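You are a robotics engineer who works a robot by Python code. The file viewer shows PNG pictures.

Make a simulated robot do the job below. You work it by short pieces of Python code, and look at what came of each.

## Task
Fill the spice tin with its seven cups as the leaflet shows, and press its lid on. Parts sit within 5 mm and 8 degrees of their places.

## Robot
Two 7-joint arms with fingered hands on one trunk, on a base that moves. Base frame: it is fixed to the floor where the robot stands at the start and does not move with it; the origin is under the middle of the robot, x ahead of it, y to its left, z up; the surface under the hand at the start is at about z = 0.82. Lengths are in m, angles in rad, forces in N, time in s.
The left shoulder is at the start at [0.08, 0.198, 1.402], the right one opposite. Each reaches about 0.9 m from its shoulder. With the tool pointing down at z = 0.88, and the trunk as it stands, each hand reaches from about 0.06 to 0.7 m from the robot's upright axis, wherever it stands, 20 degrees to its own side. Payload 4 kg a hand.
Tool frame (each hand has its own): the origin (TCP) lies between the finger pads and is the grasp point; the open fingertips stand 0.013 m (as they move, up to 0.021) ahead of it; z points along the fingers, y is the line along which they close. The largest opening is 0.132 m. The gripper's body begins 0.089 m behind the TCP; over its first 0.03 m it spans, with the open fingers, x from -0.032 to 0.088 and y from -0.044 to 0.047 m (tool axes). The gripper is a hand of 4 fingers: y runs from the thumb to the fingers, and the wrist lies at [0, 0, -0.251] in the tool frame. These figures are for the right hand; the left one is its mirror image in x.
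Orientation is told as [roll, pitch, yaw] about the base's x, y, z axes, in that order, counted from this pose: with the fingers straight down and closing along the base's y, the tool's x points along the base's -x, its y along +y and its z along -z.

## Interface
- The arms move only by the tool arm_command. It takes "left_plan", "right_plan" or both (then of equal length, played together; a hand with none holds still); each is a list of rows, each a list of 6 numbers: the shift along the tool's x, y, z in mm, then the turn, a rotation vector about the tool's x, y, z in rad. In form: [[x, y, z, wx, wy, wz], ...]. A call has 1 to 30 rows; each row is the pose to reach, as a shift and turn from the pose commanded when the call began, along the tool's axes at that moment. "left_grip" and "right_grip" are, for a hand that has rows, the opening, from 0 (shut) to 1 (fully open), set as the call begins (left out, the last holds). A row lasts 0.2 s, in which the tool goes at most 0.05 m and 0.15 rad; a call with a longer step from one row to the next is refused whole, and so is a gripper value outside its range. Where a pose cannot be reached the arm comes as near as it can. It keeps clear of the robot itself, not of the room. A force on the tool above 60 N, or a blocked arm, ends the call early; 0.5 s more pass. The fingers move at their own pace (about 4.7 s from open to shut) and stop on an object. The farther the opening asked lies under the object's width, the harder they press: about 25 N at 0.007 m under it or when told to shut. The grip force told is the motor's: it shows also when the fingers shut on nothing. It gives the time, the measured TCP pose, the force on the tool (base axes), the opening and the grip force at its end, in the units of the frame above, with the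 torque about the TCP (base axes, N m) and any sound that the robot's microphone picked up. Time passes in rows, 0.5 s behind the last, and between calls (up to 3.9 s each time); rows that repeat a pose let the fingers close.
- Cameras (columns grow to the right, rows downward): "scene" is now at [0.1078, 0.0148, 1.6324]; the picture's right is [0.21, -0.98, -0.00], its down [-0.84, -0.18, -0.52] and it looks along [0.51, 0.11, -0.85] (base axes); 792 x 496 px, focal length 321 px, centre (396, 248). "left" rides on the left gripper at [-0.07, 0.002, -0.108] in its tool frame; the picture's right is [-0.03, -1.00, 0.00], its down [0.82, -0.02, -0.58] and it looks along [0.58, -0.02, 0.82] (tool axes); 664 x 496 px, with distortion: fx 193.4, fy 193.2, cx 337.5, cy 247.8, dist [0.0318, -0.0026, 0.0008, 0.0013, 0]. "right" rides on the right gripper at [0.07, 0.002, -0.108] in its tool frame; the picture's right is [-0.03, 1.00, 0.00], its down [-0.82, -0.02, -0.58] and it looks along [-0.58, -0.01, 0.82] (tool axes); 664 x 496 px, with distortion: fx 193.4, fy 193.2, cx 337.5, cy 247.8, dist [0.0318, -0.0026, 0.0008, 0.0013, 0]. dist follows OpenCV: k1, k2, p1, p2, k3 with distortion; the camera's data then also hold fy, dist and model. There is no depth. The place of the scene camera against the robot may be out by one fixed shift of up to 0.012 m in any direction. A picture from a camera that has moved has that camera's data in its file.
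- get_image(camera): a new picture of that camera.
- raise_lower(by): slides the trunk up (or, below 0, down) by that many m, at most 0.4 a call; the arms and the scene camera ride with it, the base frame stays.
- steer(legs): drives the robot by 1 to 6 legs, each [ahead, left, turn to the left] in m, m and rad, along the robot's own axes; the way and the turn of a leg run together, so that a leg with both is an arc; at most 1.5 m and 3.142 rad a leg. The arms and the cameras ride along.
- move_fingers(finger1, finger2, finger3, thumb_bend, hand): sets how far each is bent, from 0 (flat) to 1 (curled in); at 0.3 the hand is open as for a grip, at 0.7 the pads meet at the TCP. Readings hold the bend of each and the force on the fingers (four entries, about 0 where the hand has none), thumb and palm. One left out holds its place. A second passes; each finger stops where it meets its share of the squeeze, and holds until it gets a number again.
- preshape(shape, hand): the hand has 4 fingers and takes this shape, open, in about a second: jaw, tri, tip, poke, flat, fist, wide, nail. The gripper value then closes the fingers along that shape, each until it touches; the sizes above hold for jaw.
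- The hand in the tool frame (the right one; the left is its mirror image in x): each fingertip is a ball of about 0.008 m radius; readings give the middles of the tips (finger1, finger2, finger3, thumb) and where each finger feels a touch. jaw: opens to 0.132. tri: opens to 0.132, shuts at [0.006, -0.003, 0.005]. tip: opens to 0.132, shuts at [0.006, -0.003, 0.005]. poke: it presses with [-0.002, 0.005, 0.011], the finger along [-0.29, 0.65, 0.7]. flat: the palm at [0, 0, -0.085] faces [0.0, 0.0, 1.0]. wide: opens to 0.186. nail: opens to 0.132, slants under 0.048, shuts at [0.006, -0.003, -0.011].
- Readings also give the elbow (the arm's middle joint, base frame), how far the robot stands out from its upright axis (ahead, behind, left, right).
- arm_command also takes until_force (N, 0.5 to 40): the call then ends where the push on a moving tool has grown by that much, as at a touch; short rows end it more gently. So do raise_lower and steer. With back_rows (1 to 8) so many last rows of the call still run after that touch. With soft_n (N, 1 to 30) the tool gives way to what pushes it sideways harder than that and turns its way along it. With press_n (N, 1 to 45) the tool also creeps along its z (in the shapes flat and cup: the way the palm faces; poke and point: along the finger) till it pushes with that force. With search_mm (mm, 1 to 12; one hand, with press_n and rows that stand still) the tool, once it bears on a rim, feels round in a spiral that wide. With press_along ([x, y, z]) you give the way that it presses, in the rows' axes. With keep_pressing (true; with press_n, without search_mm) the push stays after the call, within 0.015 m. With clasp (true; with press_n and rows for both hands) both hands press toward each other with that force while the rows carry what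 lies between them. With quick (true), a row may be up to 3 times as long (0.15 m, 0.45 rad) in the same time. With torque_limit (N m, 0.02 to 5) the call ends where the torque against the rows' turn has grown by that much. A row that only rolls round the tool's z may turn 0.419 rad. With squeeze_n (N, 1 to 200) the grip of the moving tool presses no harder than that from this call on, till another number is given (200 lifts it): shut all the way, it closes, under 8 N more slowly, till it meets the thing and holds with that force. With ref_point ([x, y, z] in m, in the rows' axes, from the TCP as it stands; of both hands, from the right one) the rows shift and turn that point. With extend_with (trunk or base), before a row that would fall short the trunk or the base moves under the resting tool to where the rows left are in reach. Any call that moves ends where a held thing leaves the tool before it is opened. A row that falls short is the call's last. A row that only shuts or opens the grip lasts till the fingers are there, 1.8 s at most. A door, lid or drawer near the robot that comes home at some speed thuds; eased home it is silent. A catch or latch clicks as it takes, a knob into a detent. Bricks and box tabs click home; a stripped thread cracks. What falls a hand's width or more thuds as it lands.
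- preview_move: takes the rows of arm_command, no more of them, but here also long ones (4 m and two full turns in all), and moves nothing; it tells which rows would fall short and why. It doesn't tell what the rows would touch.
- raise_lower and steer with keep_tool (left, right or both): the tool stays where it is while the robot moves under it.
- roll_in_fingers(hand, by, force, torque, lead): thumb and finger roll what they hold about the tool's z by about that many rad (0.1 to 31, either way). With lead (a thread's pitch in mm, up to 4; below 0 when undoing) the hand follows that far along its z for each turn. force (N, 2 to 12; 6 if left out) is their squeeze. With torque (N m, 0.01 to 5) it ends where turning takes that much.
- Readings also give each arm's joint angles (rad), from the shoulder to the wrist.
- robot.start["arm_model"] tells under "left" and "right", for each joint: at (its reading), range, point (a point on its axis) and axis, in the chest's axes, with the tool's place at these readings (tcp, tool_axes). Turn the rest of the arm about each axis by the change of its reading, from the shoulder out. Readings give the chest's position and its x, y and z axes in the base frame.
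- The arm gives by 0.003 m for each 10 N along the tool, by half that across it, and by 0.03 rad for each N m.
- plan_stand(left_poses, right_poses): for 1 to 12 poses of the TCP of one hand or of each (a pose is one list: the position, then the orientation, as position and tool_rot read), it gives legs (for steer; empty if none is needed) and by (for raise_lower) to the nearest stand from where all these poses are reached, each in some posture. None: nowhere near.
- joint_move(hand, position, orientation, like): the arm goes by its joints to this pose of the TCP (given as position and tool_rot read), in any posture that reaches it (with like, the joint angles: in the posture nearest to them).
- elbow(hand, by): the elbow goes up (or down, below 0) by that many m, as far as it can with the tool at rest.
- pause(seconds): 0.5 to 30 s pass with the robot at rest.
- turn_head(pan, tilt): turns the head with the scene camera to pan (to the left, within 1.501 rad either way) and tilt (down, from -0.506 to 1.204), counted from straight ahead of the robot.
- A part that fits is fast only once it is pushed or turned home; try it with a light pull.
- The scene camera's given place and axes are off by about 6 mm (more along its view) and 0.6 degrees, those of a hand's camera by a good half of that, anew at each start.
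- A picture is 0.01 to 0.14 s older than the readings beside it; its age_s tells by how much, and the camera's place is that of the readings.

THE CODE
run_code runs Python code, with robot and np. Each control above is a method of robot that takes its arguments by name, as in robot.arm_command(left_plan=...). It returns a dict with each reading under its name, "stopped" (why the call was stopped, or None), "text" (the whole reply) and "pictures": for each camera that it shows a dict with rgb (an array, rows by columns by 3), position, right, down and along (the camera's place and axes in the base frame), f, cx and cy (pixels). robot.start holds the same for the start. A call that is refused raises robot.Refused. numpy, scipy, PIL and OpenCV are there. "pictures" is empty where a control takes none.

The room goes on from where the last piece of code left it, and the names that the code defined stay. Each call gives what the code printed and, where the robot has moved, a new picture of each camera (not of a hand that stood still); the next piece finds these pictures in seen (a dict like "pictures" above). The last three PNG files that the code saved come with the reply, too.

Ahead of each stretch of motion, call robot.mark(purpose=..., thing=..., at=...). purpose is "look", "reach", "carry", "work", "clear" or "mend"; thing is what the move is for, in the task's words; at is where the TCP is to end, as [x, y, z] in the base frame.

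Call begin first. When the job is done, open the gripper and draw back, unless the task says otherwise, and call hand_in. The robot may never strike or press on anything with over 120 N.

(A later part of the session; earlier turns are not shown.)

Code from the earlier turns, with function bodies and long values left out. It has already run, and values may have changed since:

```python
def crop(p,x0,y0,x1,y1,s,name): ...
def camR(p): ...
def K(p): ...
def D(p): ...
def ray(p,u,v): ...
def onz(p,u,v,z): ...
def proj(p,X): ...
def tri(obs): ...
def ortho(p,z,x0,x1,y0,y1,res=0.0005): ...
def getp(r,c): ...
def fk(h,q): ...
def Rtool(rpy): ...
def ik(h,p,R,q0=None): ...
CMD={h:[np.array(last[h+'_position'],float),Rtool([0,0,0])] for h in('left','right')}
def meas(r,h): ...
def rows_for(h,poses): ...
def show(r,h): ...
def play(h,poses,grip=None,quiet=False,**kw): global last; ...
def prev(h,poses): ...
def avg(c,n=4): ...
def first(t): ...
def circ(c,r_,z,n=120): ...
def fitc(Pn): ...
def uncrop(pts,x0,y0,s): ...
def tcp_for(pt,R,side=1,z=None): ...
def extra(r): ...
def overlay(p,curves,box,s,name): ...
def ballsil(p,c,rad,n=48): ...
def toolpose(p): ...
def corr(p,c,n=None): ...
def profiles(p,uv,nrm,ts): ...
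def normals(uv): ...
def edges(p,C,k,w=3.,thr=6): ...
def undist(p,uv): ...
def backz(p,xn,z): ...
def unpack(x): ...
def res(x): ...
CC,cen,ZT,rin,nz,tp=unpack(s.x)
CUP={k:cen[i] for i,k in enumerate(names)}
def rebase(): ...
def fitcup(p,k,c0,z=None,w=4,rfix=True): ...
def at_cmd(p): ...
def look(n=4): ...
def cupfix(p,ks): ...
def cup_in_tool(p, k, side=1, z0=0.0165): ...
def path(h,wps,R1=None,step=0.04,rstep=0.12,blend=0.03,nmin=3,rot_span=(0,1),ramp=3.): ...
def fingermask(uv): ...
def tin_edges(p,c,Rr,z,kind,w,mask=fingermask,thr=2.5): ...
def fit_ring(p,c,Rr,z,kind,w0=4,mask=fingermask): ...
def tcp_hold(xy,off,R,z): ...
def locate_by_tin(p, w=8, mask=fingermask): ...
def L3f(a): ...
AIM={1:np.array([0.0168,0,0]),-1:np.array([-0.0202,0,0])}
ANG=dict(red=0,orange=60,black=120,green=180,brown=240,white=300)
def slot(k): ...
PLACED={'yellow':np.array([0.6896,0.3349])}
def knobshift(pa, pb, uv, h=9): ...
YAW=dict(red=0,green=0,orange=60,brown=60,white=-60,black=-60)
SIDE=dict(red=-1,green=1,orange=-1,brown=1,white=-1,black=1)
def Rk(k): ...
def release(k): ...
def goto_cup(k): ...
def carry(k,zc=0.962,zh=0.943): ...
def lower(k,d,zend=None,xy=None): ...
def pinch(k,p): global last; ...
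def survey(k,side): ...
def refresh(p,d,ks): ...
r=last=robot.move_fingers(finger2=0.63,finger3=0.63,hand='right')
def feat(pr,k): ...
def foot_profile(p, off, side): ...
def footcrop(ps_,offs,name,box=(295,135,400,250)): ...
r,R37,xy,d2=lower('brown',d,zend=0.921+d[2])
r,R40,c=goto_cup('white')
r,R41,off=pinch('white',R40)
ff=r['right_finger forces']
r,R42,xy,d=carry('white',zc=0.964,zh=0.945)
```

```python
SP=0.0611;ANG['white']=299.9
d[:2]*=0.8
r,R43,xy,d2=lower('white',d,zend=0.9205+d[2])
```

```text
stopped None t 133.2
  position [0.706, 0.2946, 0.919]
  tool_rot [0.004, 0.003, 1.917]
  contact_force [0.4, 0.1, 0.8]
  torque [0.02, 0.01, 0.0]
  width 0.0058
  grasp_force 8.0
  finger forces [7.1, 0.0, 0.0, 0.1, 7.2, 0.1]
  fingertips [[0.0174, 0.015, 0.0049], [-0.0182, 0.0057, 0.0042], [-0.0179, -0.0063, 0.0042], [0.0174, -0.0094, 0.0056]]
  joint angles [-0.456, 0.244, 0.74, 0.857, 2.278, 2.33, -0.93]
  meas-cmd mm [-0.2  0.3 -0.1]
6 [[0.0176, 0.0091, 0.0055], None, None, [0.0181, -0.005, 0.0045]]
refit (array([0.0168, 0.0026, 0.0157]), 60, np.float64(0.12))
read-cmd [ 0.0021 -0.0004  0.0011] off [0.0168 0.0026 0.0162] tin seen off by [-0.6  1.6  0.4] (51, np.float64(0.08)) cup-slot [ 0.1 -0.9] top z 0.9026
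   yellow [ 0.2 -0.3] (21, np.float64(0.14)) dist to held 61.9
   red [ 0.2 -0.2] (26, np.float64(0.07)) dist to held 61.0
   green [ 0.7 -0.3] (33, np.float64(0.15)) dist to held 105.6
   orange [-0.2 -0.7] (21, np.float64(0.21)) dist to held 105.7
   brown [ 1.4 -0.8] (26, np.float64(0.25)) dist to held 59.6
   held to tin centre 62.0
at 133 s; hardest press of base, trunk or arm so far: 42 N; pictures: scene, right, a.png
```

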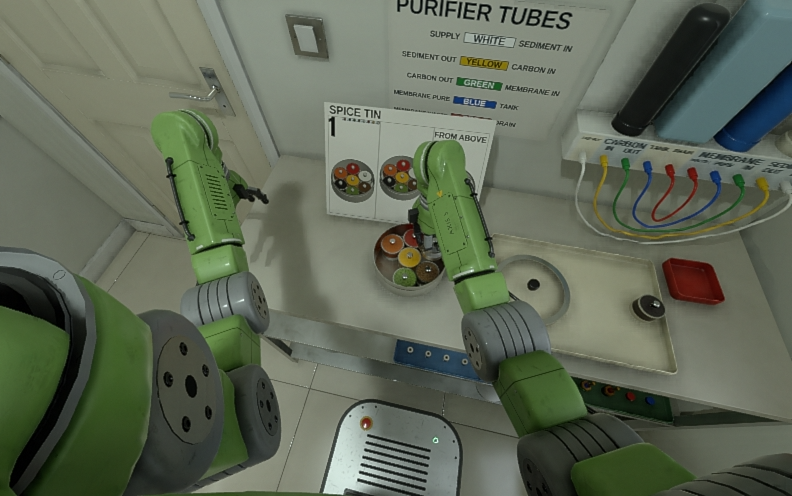

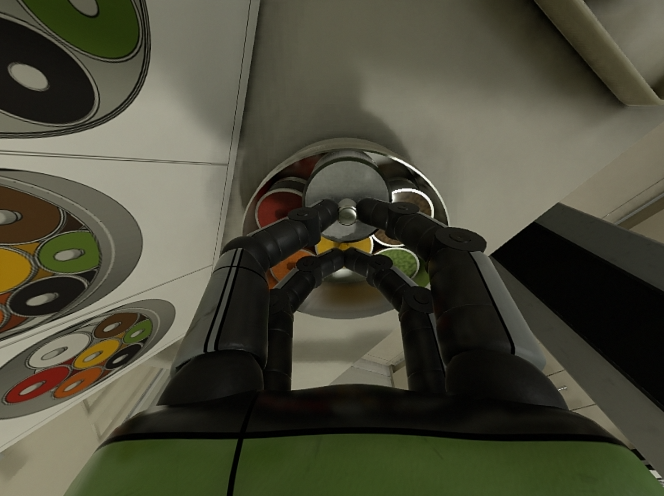

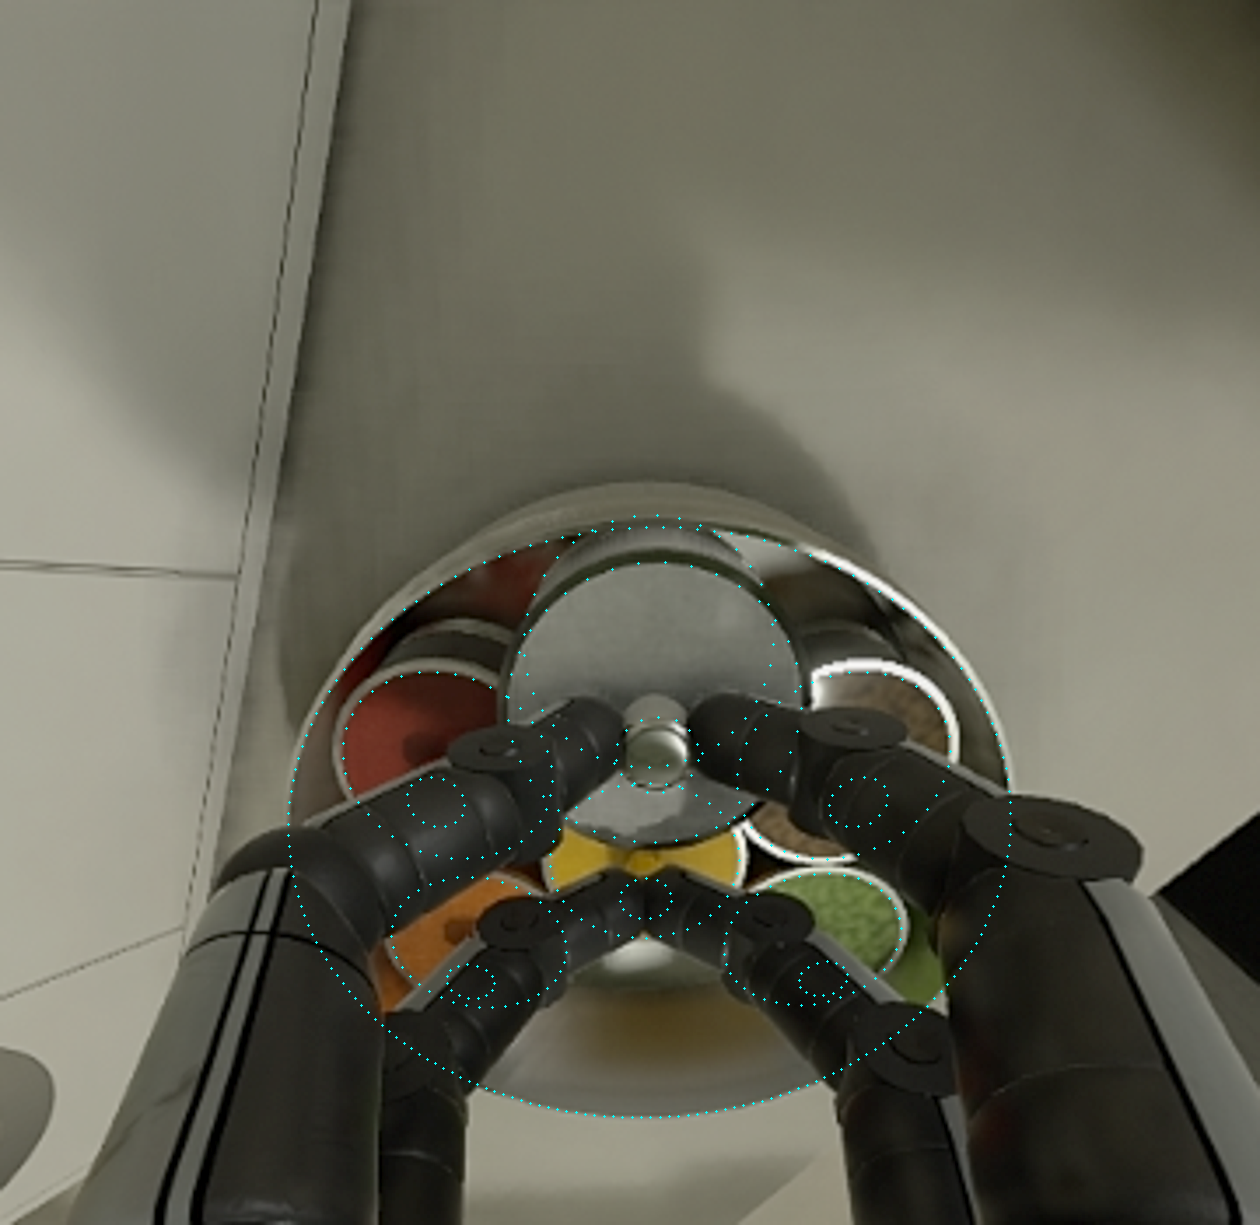

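```python
r,R44,xy,d3=lower('white',0.6*d+0.4*d2,zend=ZT+off[2]+d2[2]*0.5)
```

```text
stopped None t 135.3
  position [0.7067, 0.296, 0.8785]
  tool_rot [0.004, 0.003, 1.917]
  contact_force [0.2, 0.2, 0.6]
  torque [0.03, -0.04, -0.02]
  width 0.0059
  grasp_force 7.4
  finger forces [7.3, 0.0, 0.0, 0.1, 7.7, 0.1]
  fingertips [[0.0174, 0.015, 0.0049], [-0.0182, 0.0057, 0.0042], [-0.0179, -0.0063, 0.0042], [0.0174, -0.0094, 0.0056]]
  joint angles [-0.456, 0.272, 0.618, 0.862, 2.374, 2.178, -0.833]
  meas-cmd mm [0.6 1.4 0.6]
9 [[0.0185, 0.0093, 0.005], None, None, [0.0181, -0.0037, 0.0047]]
refit (array([0.0185, 0.0011, 0.011 ]), 27, np.float64(0.18))
read-cmd [ 0.0022 -0.0002  0.0004] off [0.0168 0.0026 0.0162] tin seen off by [-1.8  1.5  0.1] (40, np.float64(0.06)) cup-slot [ 1.3 -0.5] top z 0.8616
   yellow [ 0.4 -0.5] (32, np.float64(0.16)) dist to held 61.7
   red [ 0.3 -0.4] (37, np.float64(0.16)) dist to held 59.8
   green [ 0.7 -0.7] (42, np.float64(0.16)) dist to held 105.9
   orange [ 0.4 -1.2] (40, np.float64(0.15)) dist to held 104.7
   brown [ 0.2 -0.1] (25, np.float64(0.12)) dist to held 62.0
   held to tin centre 62.0
at 135 s; hardest press of base, trunk or arm so far: 42 N; pictures: scene, right, a.png
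```

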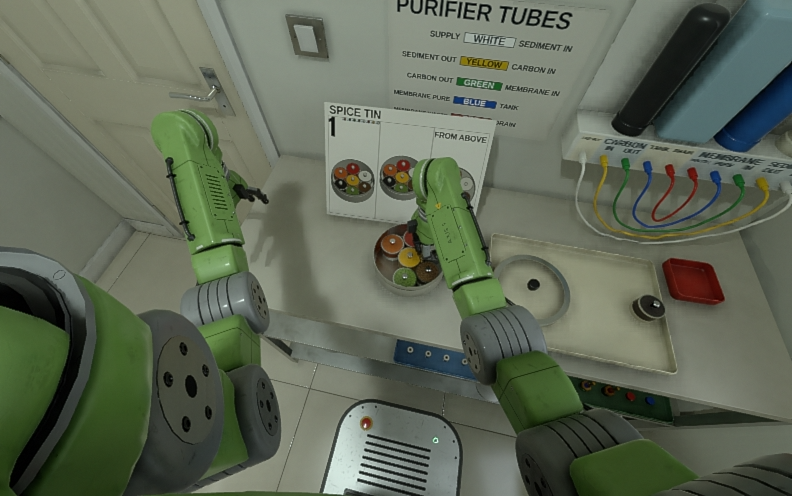

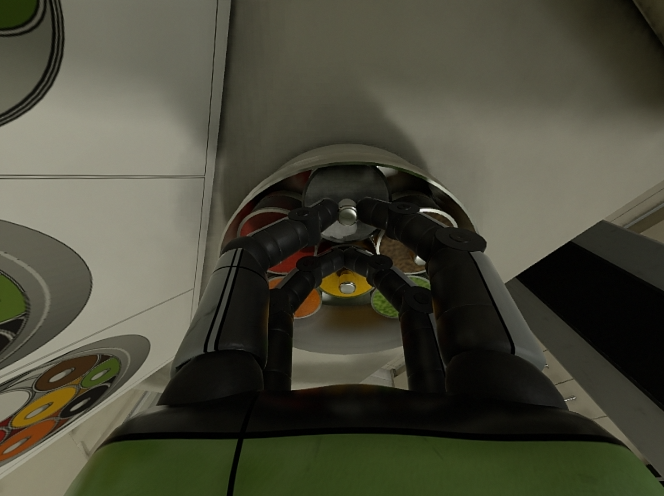

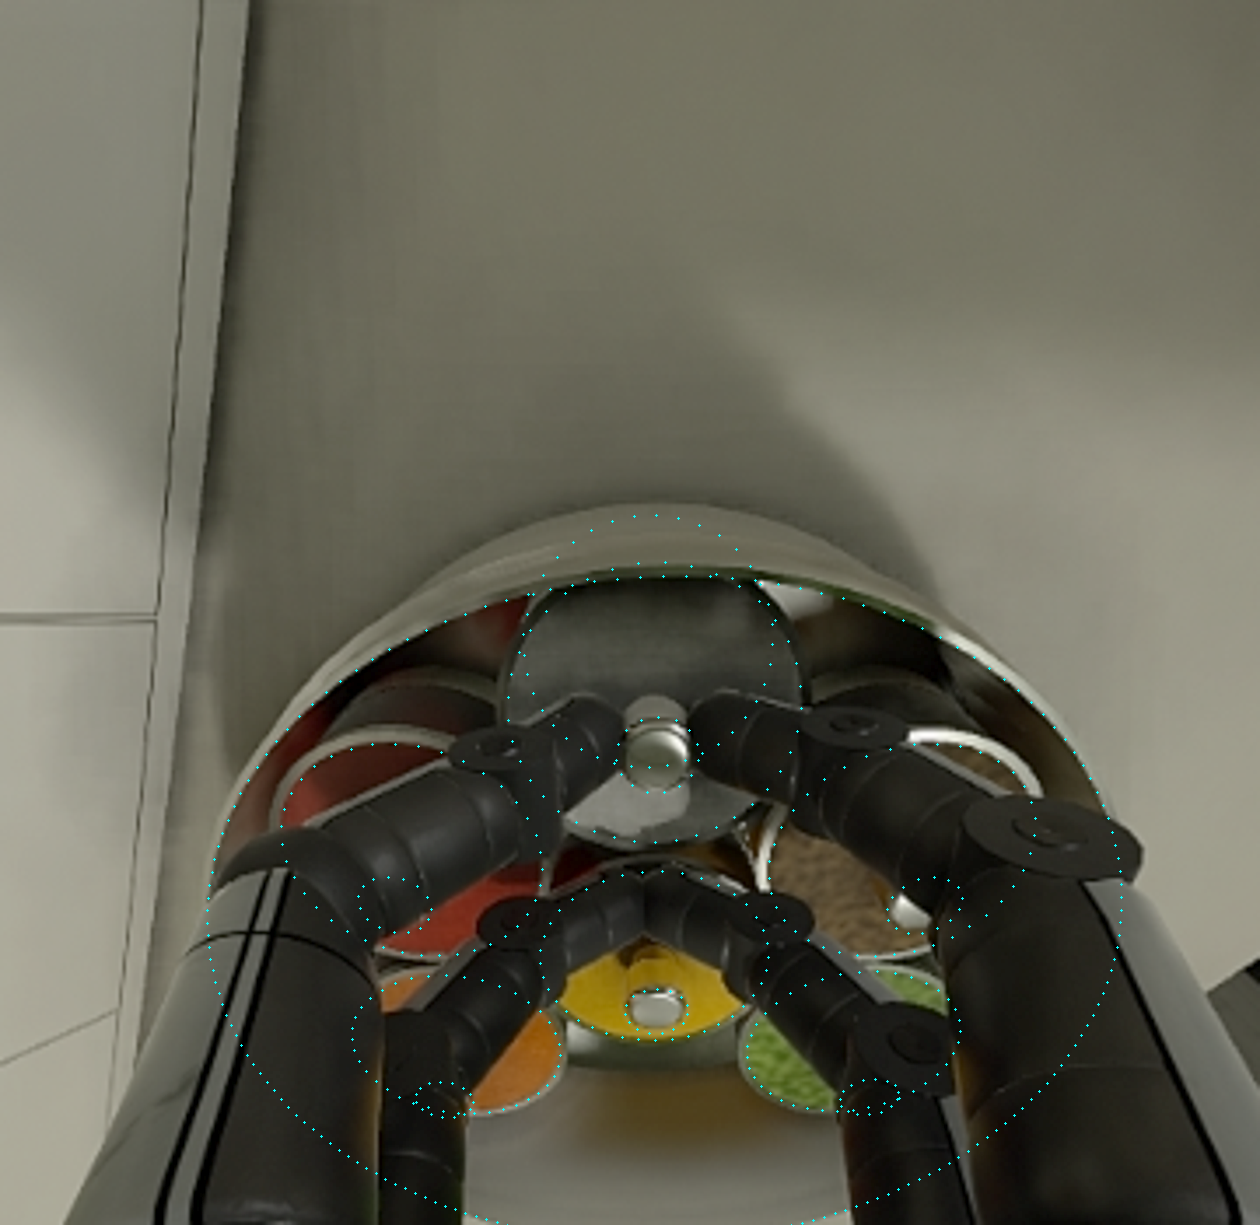

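```python
PLACED['white']=xy
CUP['black']=CUP['black']+[-0.001,0.002]
R45=release('white')
r,R46,c=goto_cup('black')
```

```text
None 0.0236 [0.3, 0.3, 0.4, 0.1, 0.8, 0.0] [[0.0187, 0.0264, 0.0051], [-0.0186, 0.0184, 0.0041], [-0.0184, -0.0182, 0.0043], [0.0186, -0.019, 0.006]]
Traceback (most recent call last):
  File "code62", line 4, in <module>
    R45=release('white')
  File "code40", line 8, in release
    assert max(r['right_finger forces'])<0.5 and r['right_width']>0.019
           ^^^^^^^^^^^^^^^^^^^^^^^^^^^^^^^^^^^^^^^^^^^^^^^^^^^^^^^^^^^^
AssertionError
at 137 s; hardest press of base, trunk or arm so far: 42 N; pictures: scene, right
```

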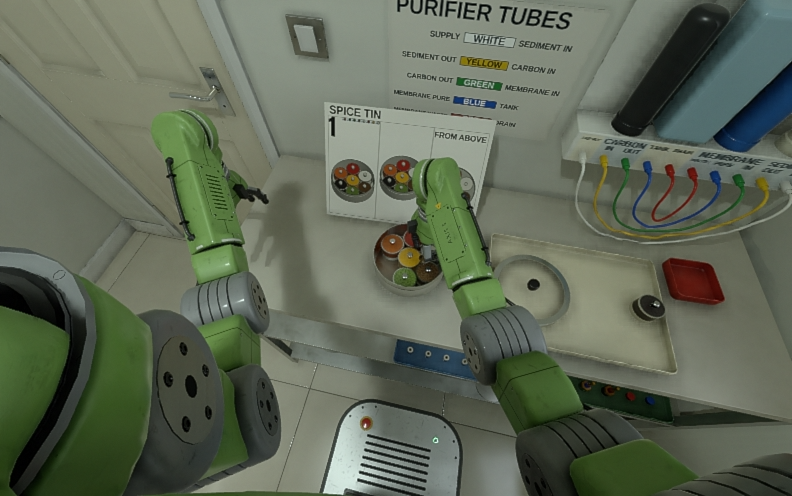

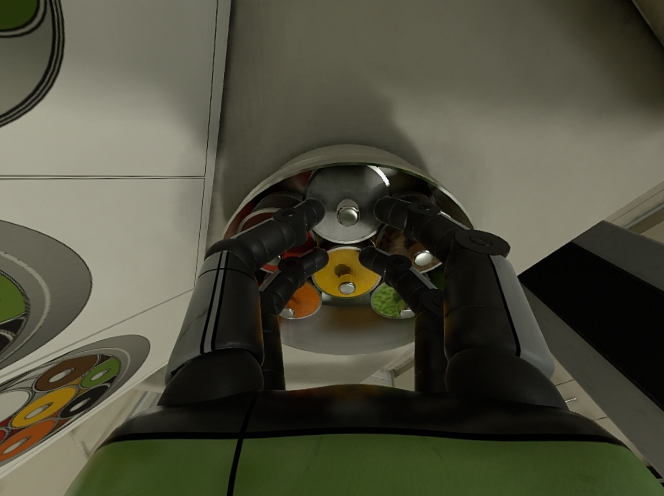

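```python
print(last.get('right_touch'))
r,R46,c=goto_cup('black')
```

```text
[[0.0152, 0.0266, 0.0152], None, [-0.0224, -0.0174, 0.0139], [0.0161, -0.0209, 0.0147]]
stopped None t 142.1
  position [0.5865, -0.2543, 0.8971]
  tool_rot [0.002, 0.003, 1.917]
  contact_force [-0.6, -0.3, 0.4]
  torque [-0.01, 0.01, 0.02]
  width 0.0218
  grasp_force 0.0
  finger forces [0.0, 0.1, 0.1, 0.0, 0.1, 0.0]
  fingertips [[0.0175, 0.0189, 0.0049], [-0.0178, 0.0192, 0.0051], [-0.0184, -0.0182, 0.0043], [0.0186, -0.019, 0.006]]
  joint angles [0.663, 0.461, 0.63, 0.581, 2.452, 2.051, -1.876]
  meas-cmd mm [0.8 0.1 0.1]
[]
[0.002  0.0008 0.0008]
   black [-2.1 -0.3] -0.1 56 0.13
at 142 s; hardest press of base, trunk or arm so far: 42 N; pictures: scene, right, a.png, b.png
```

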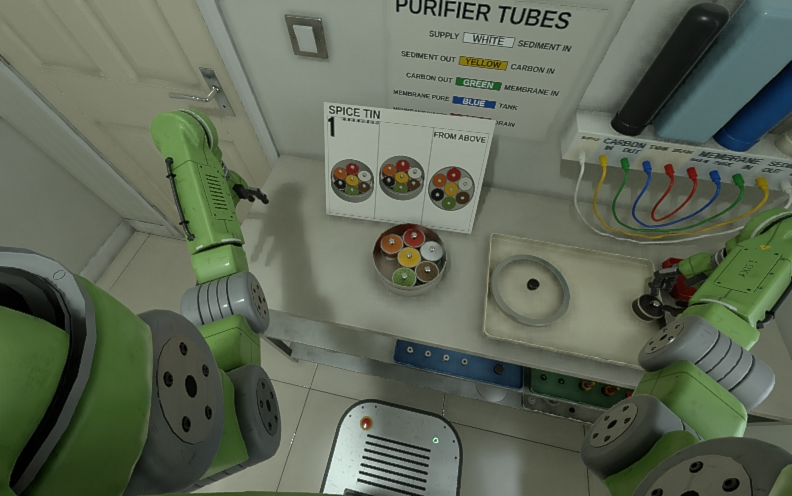

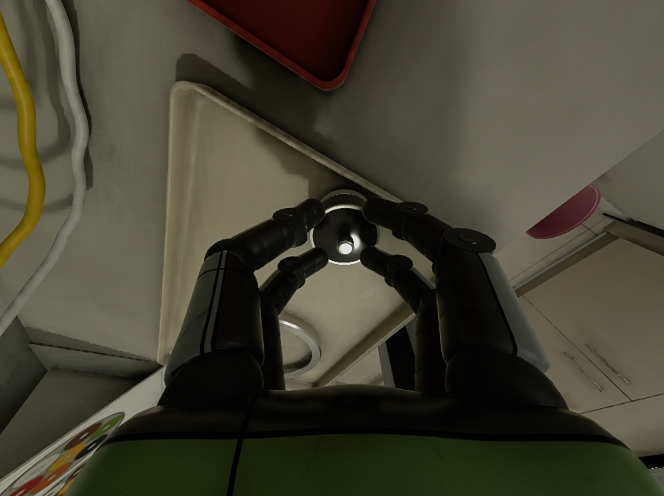

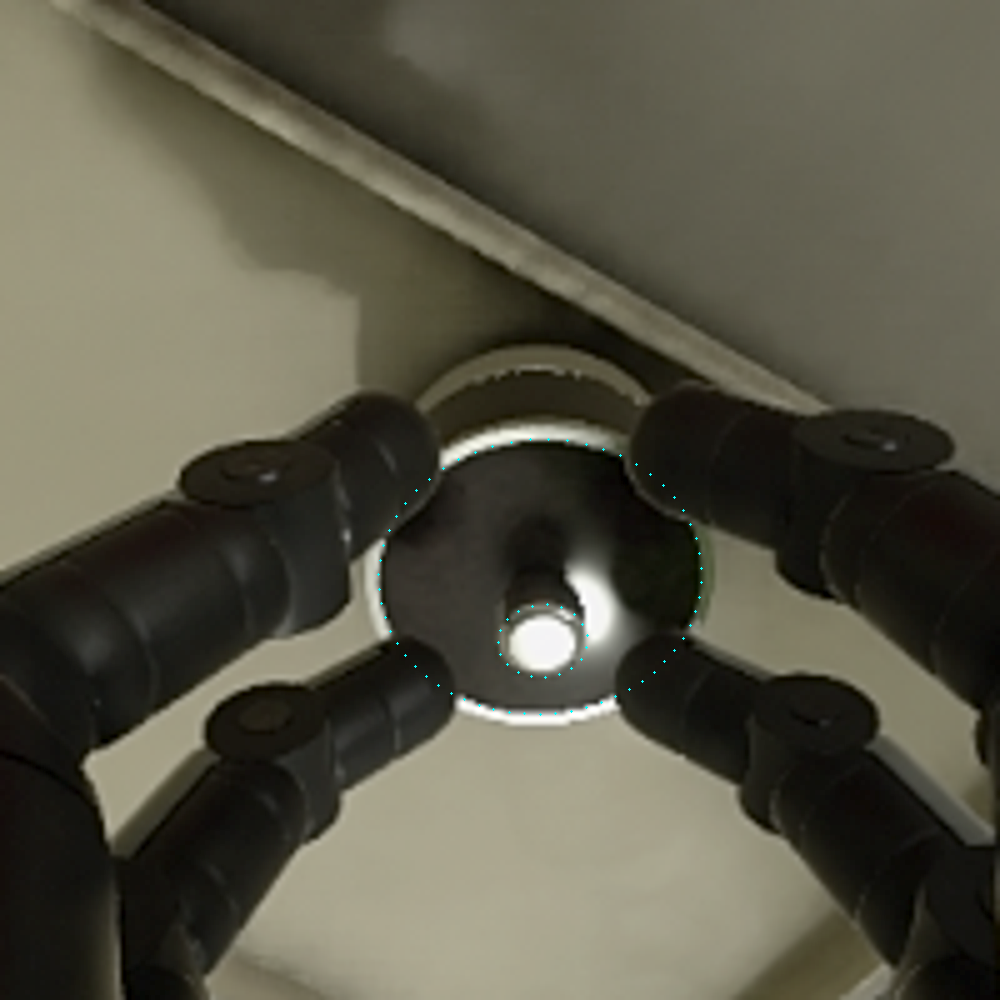

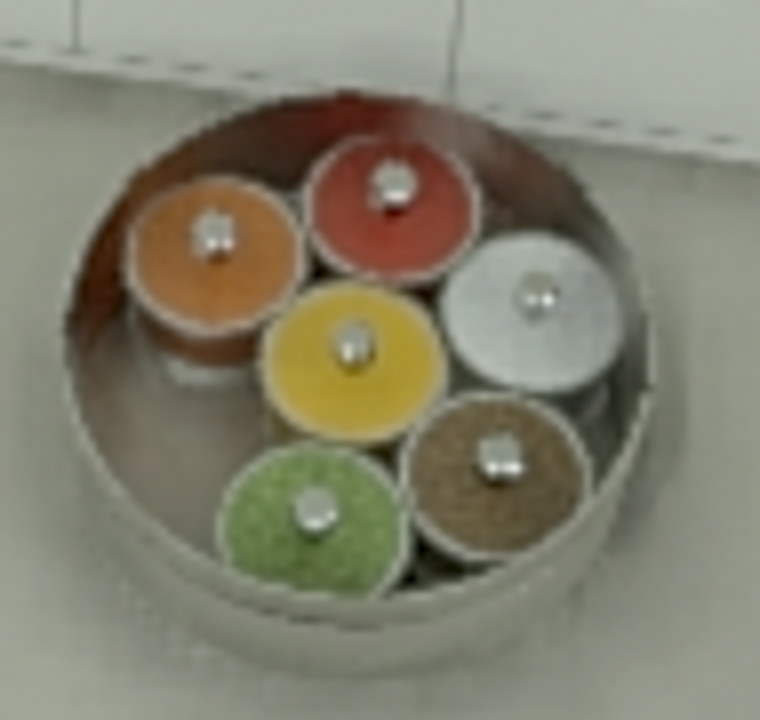

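```python
print(cup_in_tool(R46,'black',-1,0.036))
r,R47,off=pinch('black',R46)
```

```text
(array([-0.0203,  0.0018,  0.0355]), 55, np.float64(0.13))
cup seen [ 0.577  -0.236   0.8614] (55, np.float64(0.13))
None [0.0, 0.1, 0.1, 0.0, 0.0, 0.1] None
before closing (array([-0.0183,  0.0012,  0.0142]), 35, np.float64(0.23))
Traceback (most recent call last):
  File "code64", line 3, in <module>
    r,R47,off=pinch('black',R46)
              ~~~~~^^^^^^^^^^^^^
  File "code45", line 12, in pinch
    assert np.linalg.norm((o0[0]-AIM[side])[:2])<0.0022
           ^^^^^^^^^^^^^^^^^^^^^^^^^^^^^^^^^^^^^^^^^^^^
AssertionError
at 143 s; hardest press of base, trunk or arm so far: 42 N; pictures: scene, right
```

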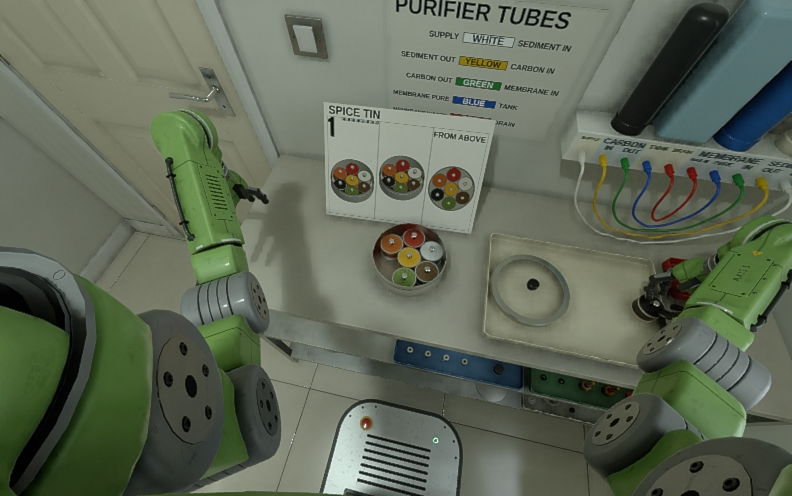

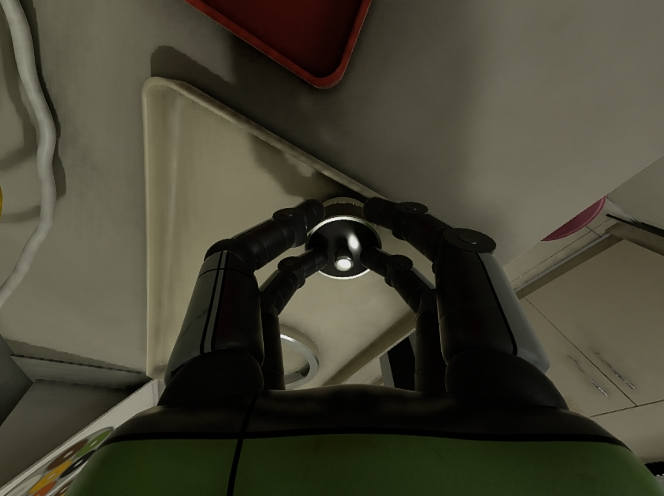

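```python
p=look();c,n,e=fitcup(p,'black',[0.577,-0.236],w=2.5);o=p['R'].T@(np.r_[c[:2],ZT]-p['tcp']);print(o,n,e)
overlay(p,[circ(c,.0273,ZT,40),circ(c,.007,ZT+.0155,20),circ(c,.029,ZT-.0385,40)],(277,180,407,300),7,'a.png')
assert np.linalg.norm((o-AIM[-1])[:2])<0.0015
r=last=robot.move_fingers(finger2=0.76,finger3=0.76,hand='right')
print(r['stopped'],r['right_width'],r['right_finger forces'],r.get('right_touch'),r['right_fingertips'])
p=R47=look();print(cup_in_tool(p,'black',-1));c,n,e=fitcup(p,'black',c,ZT+.001,w=2.5);off=p['R'].T@(np.r_[c[:2],ZT+.001]-p['tcp']);print(off,n,e)
overlay(p,[circ(c,.0273,ZT+.001,40),circ(c,.007,ZT+.0165,20),circ(c,.029,ZT-.0375,40)],(277,180,407,300),7,'b.png')
```

```text
[-0.0213 -0.      0.0175] 69 0.18
None 0.0235 [0.0, 5.5, 5.5, 0.1, 0.1, 0.1] [None, [-0.0192, 0.0066, 0.0032], [-0.0188, -0.0084, 0.0029], None] [[0.0175, 0.0189, 0.0049], [-0.0183, 0.012, 0.0028], [-0.0174, -0.0127, 0.0031], [0.0186, -0.019, 0.006]]
(array([-0.0178,  0.0011,  0.011 ]), 37, np.float64(0.22))
[-0.021   0.0002  0.0164] 66 0.18
at 144 s; hardest press of base, trunk or arm so far: 42 N; pictures: scene, a.png, b.png
```

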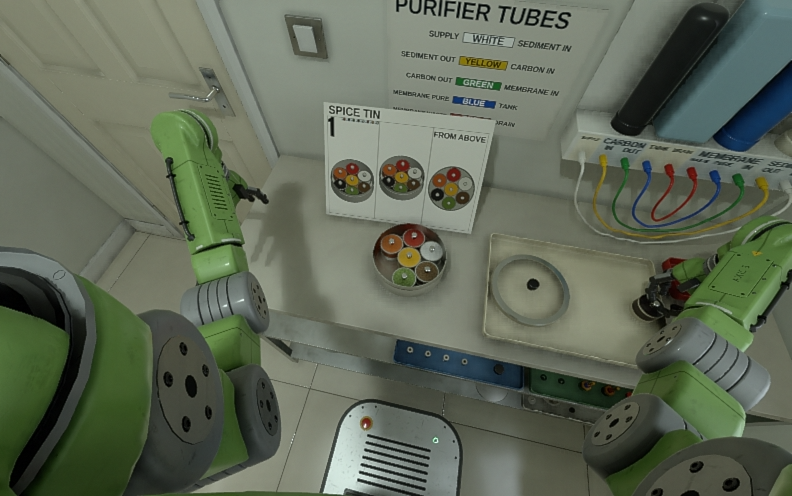

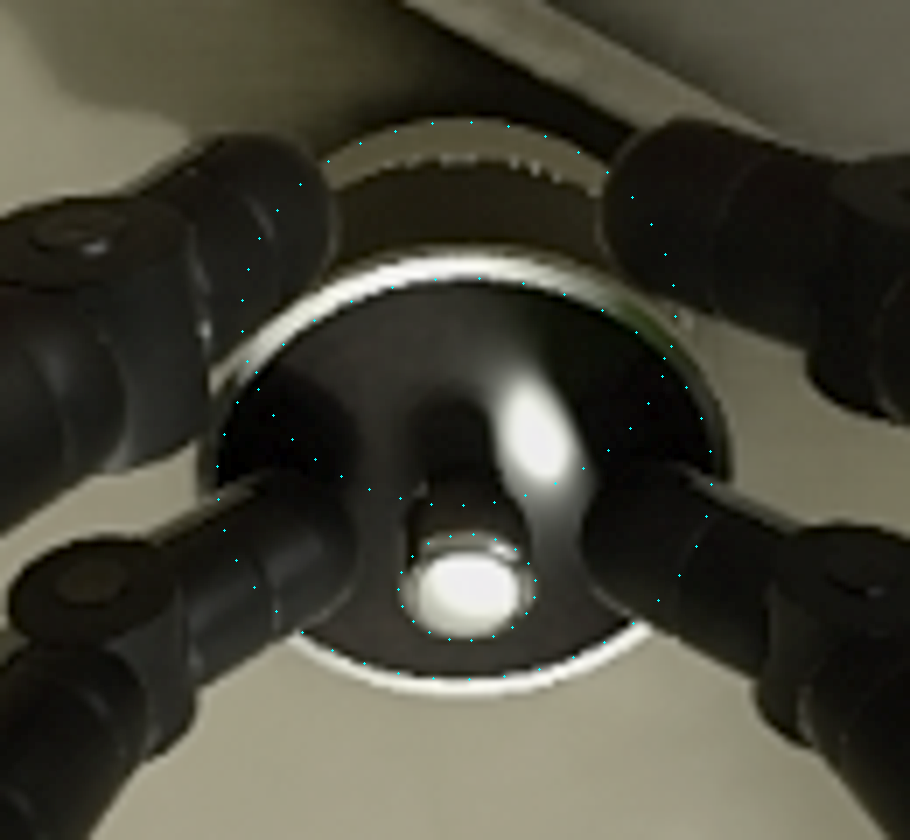

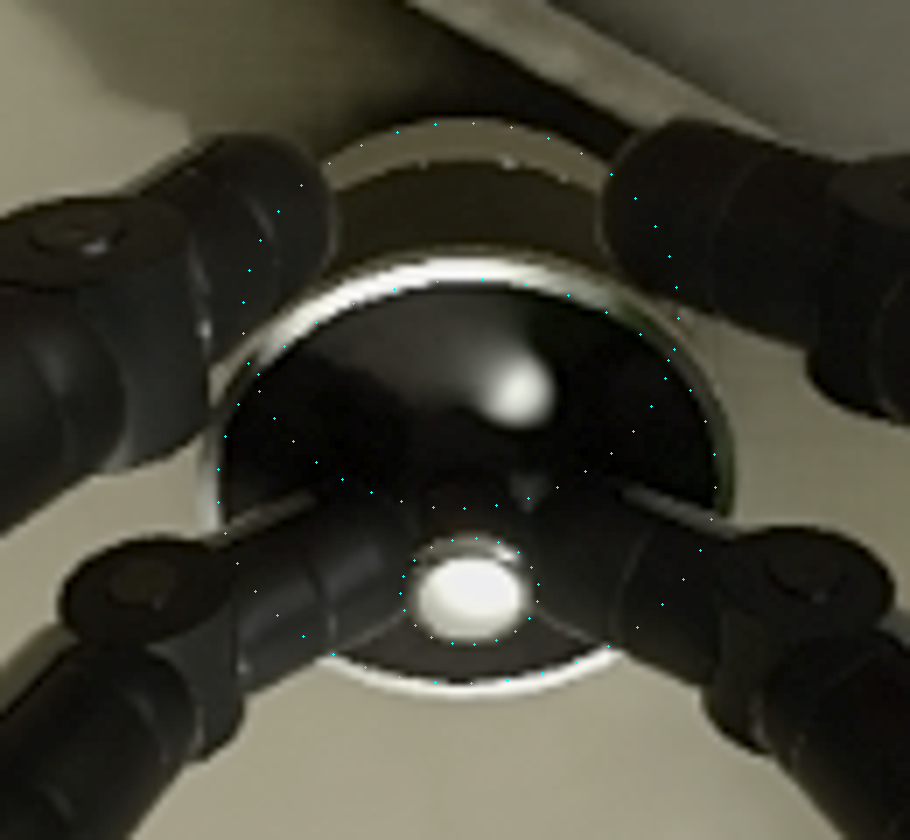

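```python
off=np.array([-0.0207,0.0002,0.0161])
r,R48,xy,d=carry('black',zc=0.964,zh=0.945)
```

```text
stopped None t 150.9
  position [0.6781, 0.3741, 0.9455]
  tool_rot [0.002, 0.005, 1.917]
  contact_force [0.3, 0.2, -1.3]
  torque [-0.03, -0.02, -0.01]
  width 0.0235
  grasp_force 5.2
  finger forces [0.0, 5.6, 5.5, 0.0, 0.1, 0.1]
  fingertips [[0.0175, 0.0189, 0.0049], [-0.0183, 0.012, 0.0028], [-0.0174, -0.0127, 0.0031], [0.0186, -0.019, 0.006]]
  joint angles [-0.623, 0.278, 0.716, 0.925, 2.173, 2.473, -0.867]
  meas-cmd mm [0.8 1.1 0.5]
29 [None, [-0.0193, 0.0078, 0.0029], [-0.0182, -0.0072, 0.0027], None] []
refit (array([-0.0207,  0.0002,  0.0159]), 59, np.float64(0.17))
read-cmd [0.0013 0.0005 0.0008] off [-0.0207  0.0002  0.0161] tin seen off by [-1.6  0.8 -0.1] (87, np.float64(0.11)) cup-slot [ 1.6 -0.8] top z 0.9289
   yellow [0.1 0. ] (91, np.float64(0.09)) dist to held 59.5
   red [ 0.1 -0.2] (91, np.float64(0.09)) dist to held 103.5
   green [0.1 0.3] (51, np.float64(0.19)) dist to held 61.1
   orange [ 0.1 -0.5] (68, np.float64(0.11)) dist to held 58.5
   brown [ 0.2 -0.2] (91, np.float64(0.12)) dist to held 103.7
   white [-0.9  0.5] (37, np.float64(0.08)) dist to held 121.0
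   held to tin centre 59.8
at 151 s; hardest press of base, trunk or arm so far: 42 N; pictures: scene, right, a.png
```

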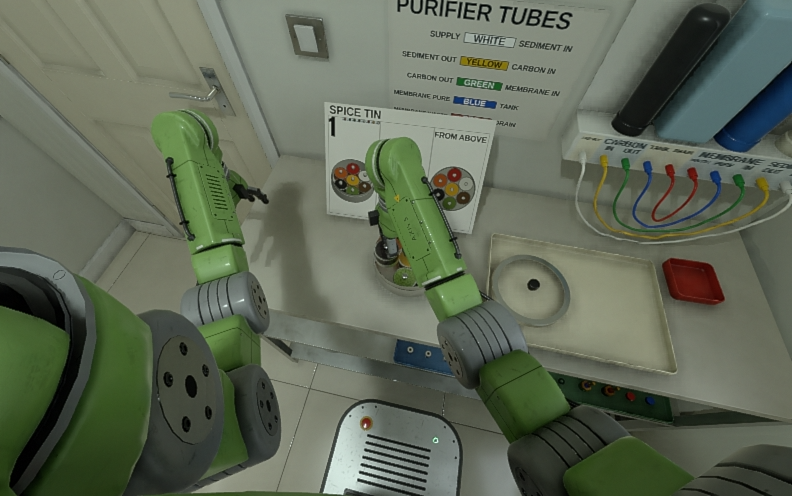

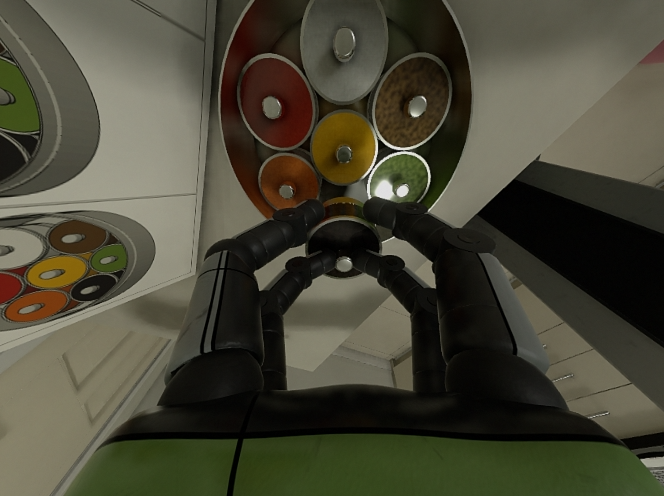

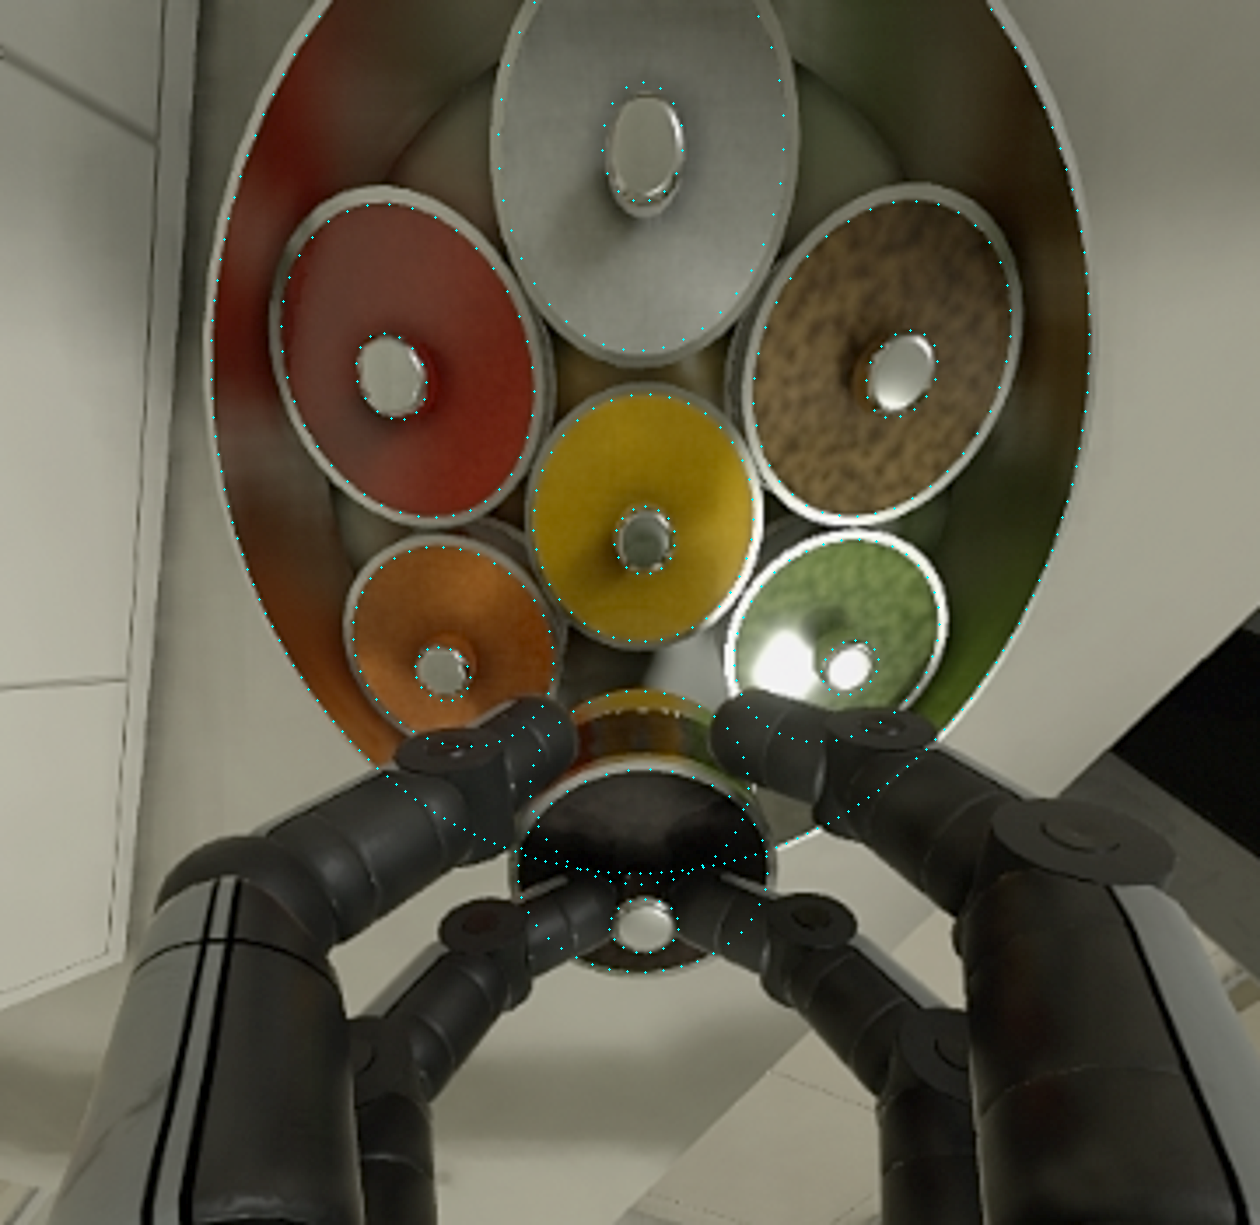

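```python
refresh(R48,d,list(PLACED))
SP=0.0612;ANG['black']=120.05
print({j:round(np.linalg.norm(slot('black')-PLACED[j])*1000,1) for j in('orange','green','yellow')})
off=np.array([-0.0208,0.0002,0.016]);d[:2]*=0.85
r,R49,xy,d2=lower('black',d,zend=0.921+d[2])
```

```text
yellow radius 0.3 angle 98.1
   red radius 60.2 angle -11.3
   green radius 60.9 angle 168.7
   orange radius 60.0 angle 49.5
   brown radius 59.5 angle -131.3
   white radius 61.2 angle -70.6
{'orange': np.float64(60.3), 'green': np.float64(60.6), 'yellow': np.float64(61.0)}
stopped None t 152.6
  position [0.6769, 0.3734, 0.9214]
  tool_rot [0.004, 0.005, 1.917]
  contact_force [0.5, 0.6, -0.6]
  torque [-0.01, 0.0, 0.0]
  width 0.0235
  grasp_force 5.2
  finger forces [0.1, 5.4, 5.5, 0.1, 0.0, 0.0]
  fingertips [[0.0175, 0.0189, 0.0049], [-0.0183, 0.012, 0.0028], [-0.0174, -0.0127, 0.0031], [0.0186, -0.019, 0.006]]
  joint angles [-0.625, 0.279, 0.644, 0.951, 2.232, 2.391, -0.805]
  meas-cmd mm [ 1.  -0.2  0.5]
6 [None, [-0.0186, 0.0061, 0.0035], [-0.0187, -0.0067, 0.0032], None]
refit (array([-0.0205,  0.0002,  0.0155]), 58, np.float64(0.16))
read-cmd [ 0.001  -0.0004  0.0004] off [-0.0208  0.0002  0.016 ] tin seen off by [-0.4  1.3  0. ] (77, np.float64(0.1)) cup-slot [-0.8 -0.7] top z 0.9048
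   yellow [-0.1  0. ] (91, np.float64(0.09)) dist to held 60.5
   red [-0.   0.2] (91, np.float64(0.07)) dist to held 105.5
   green [ 0.  -0.1] (48, np.float64(0.15)) dist to held 59.6
   orange [-0.1  0.1] (63, np.float64(0.1)) dist to held 60.9
   brown [ 0. -0.] (91, np.float64(0.1)) dist to held 103.5
   white [0.1 0.1] (34, np.float64(0.09)) dist to held 122.0
   held to tin centre 60.8
at 153 s; hardest press of base, trunk or arm so far: 42 N; pictures: scene, right, a.png
```

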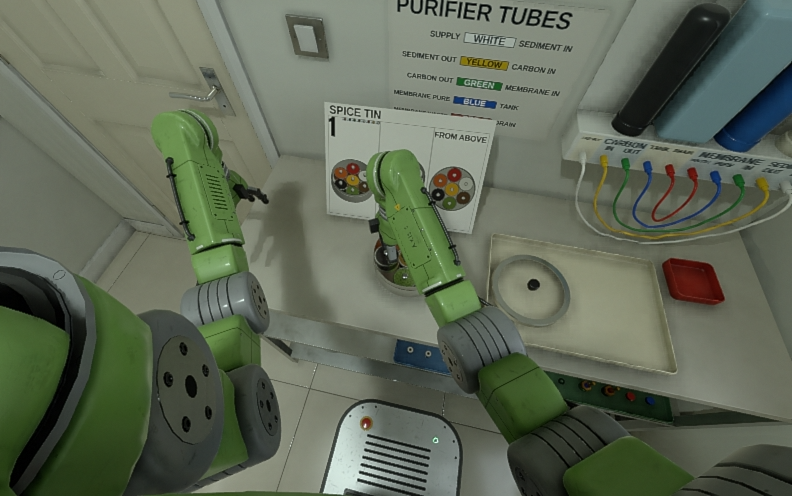

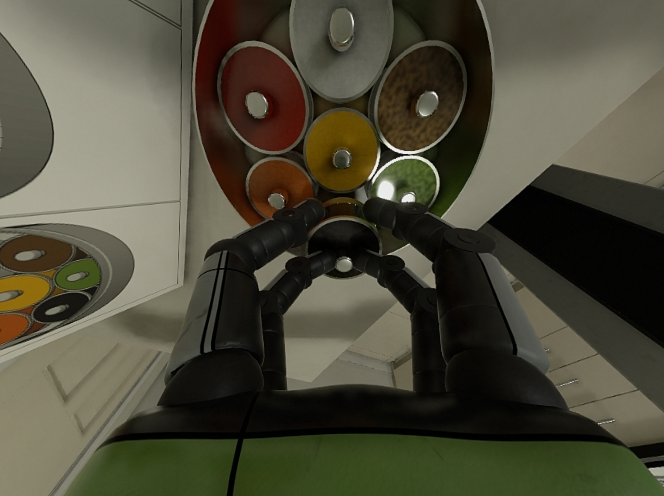

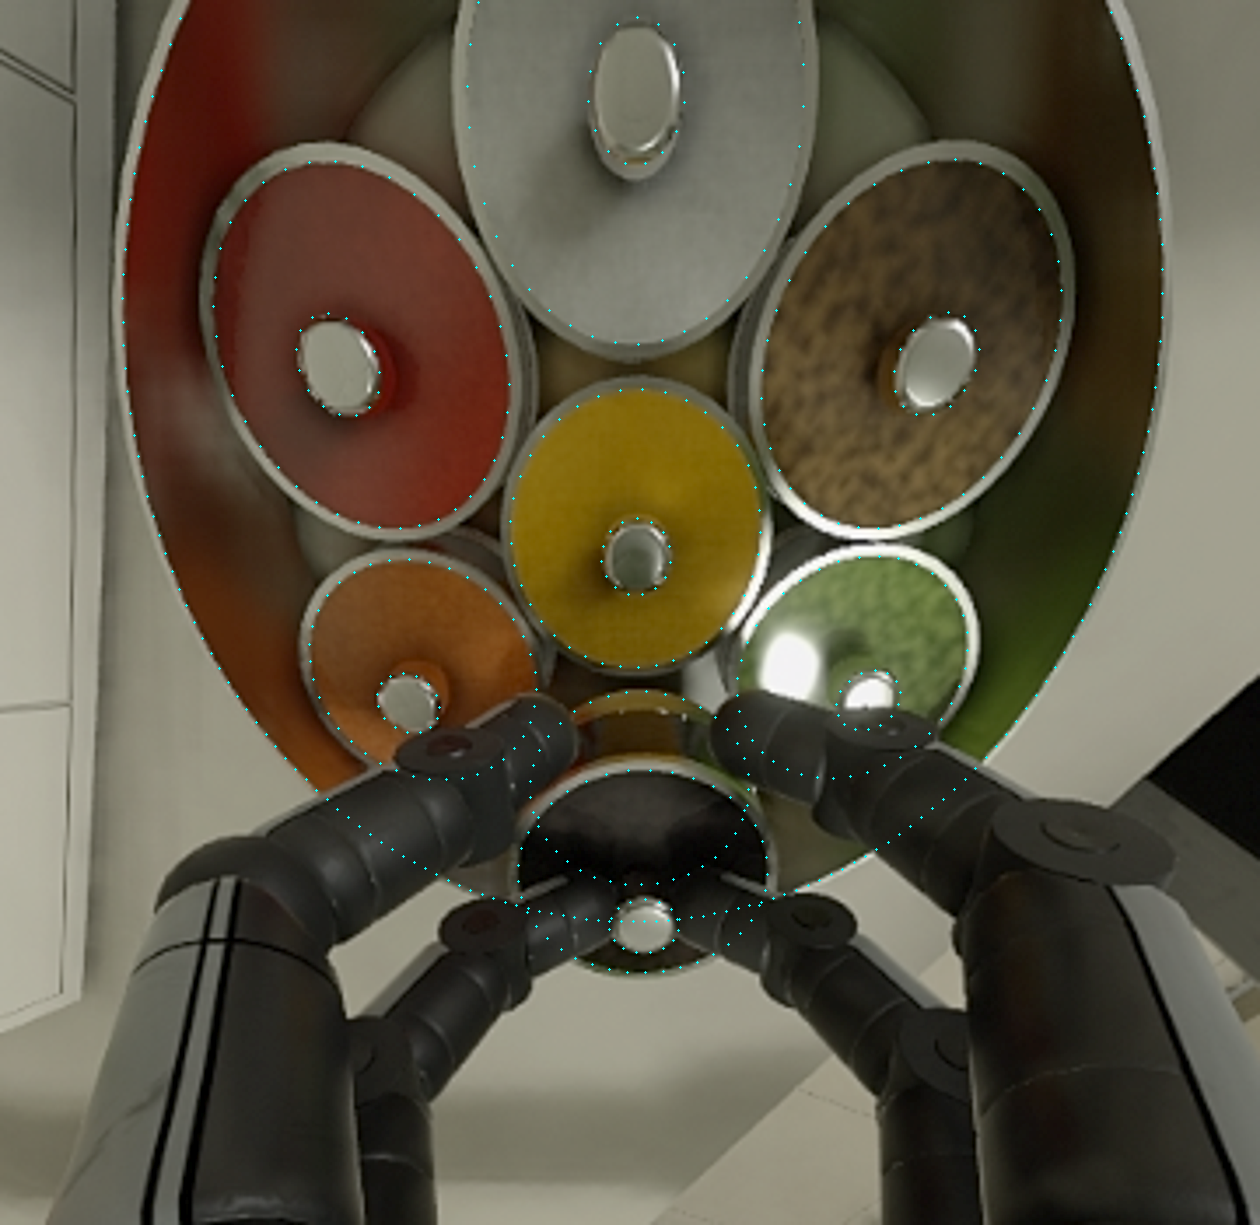

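```python
r,R50,xy,d3=lower('black',0.5*d+0.5*d2,zend=ZT+0.0172)
```

```text
stopped None t 155.0
  position [0.6778, 0.374, 0.8786]
  tool_rot [0.004, 0.005, 1.917]
  contact_force [0.0, 0.4, -0.6]
  torque [-0.01, -0.03, 0.02]
  width 0.0235
  grasp_force 5.8
  finger forces [0.0, 5.5, 5.6, 0.0, 0.0, 0.0]
  fingertips [[0.0175, 0.0189, 0.0049], [-0.0183, 0.012, 0.0028], [-0.0174, -0.0127, 0.0031], [0.0186, -0.019, 0.006]]
  joint angles [-0.625, 0.312, 0.517, 0.951, 2.344, 2.224, -0.691]
  meas-cmd mm [ 1.4  0.1 -0.1]
10 [None, [-0.0194, 0.0076, 0.0032], [-0.0189, -0.007, 0.003], None]
refit (array([-0.0207,  0.0002,  0.0159]), 66, np.float64(0.15))
read-cmd [ 0.0007 -0.0009  0.0012] off [-0.0208  0.0002  0.016 ] tin seen off by [-1.5  1.1  0.2] (59, np.float64(0.08)) cup-slot [ 0.6 -0.2] top z 0.8625
   yellow [-0.1 -0. ] (79, np.float64(0.06)) dist to held 60.6
   red [-0.1  0.1] (91, np.float64(0.05)) dist to held 104.7
   green [ 0.2 -0.3] (49, np.float64(0.14)) dist to held 61.0
   orange [-0.1  0. ] (48, np.float64(0.06)) dist to held 59.6
   brown [ 0.1 -0. ] (91, np.float64(0.07)) dist to held 104.2
   white [0.2 0.1] (32, np.float64(0.08)) dist to held 122.0
   held to tin centre 60.8
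at 155 s; hardest press of base, trunk or arm so far: 42 N; pictures: scene, right, a.png
```

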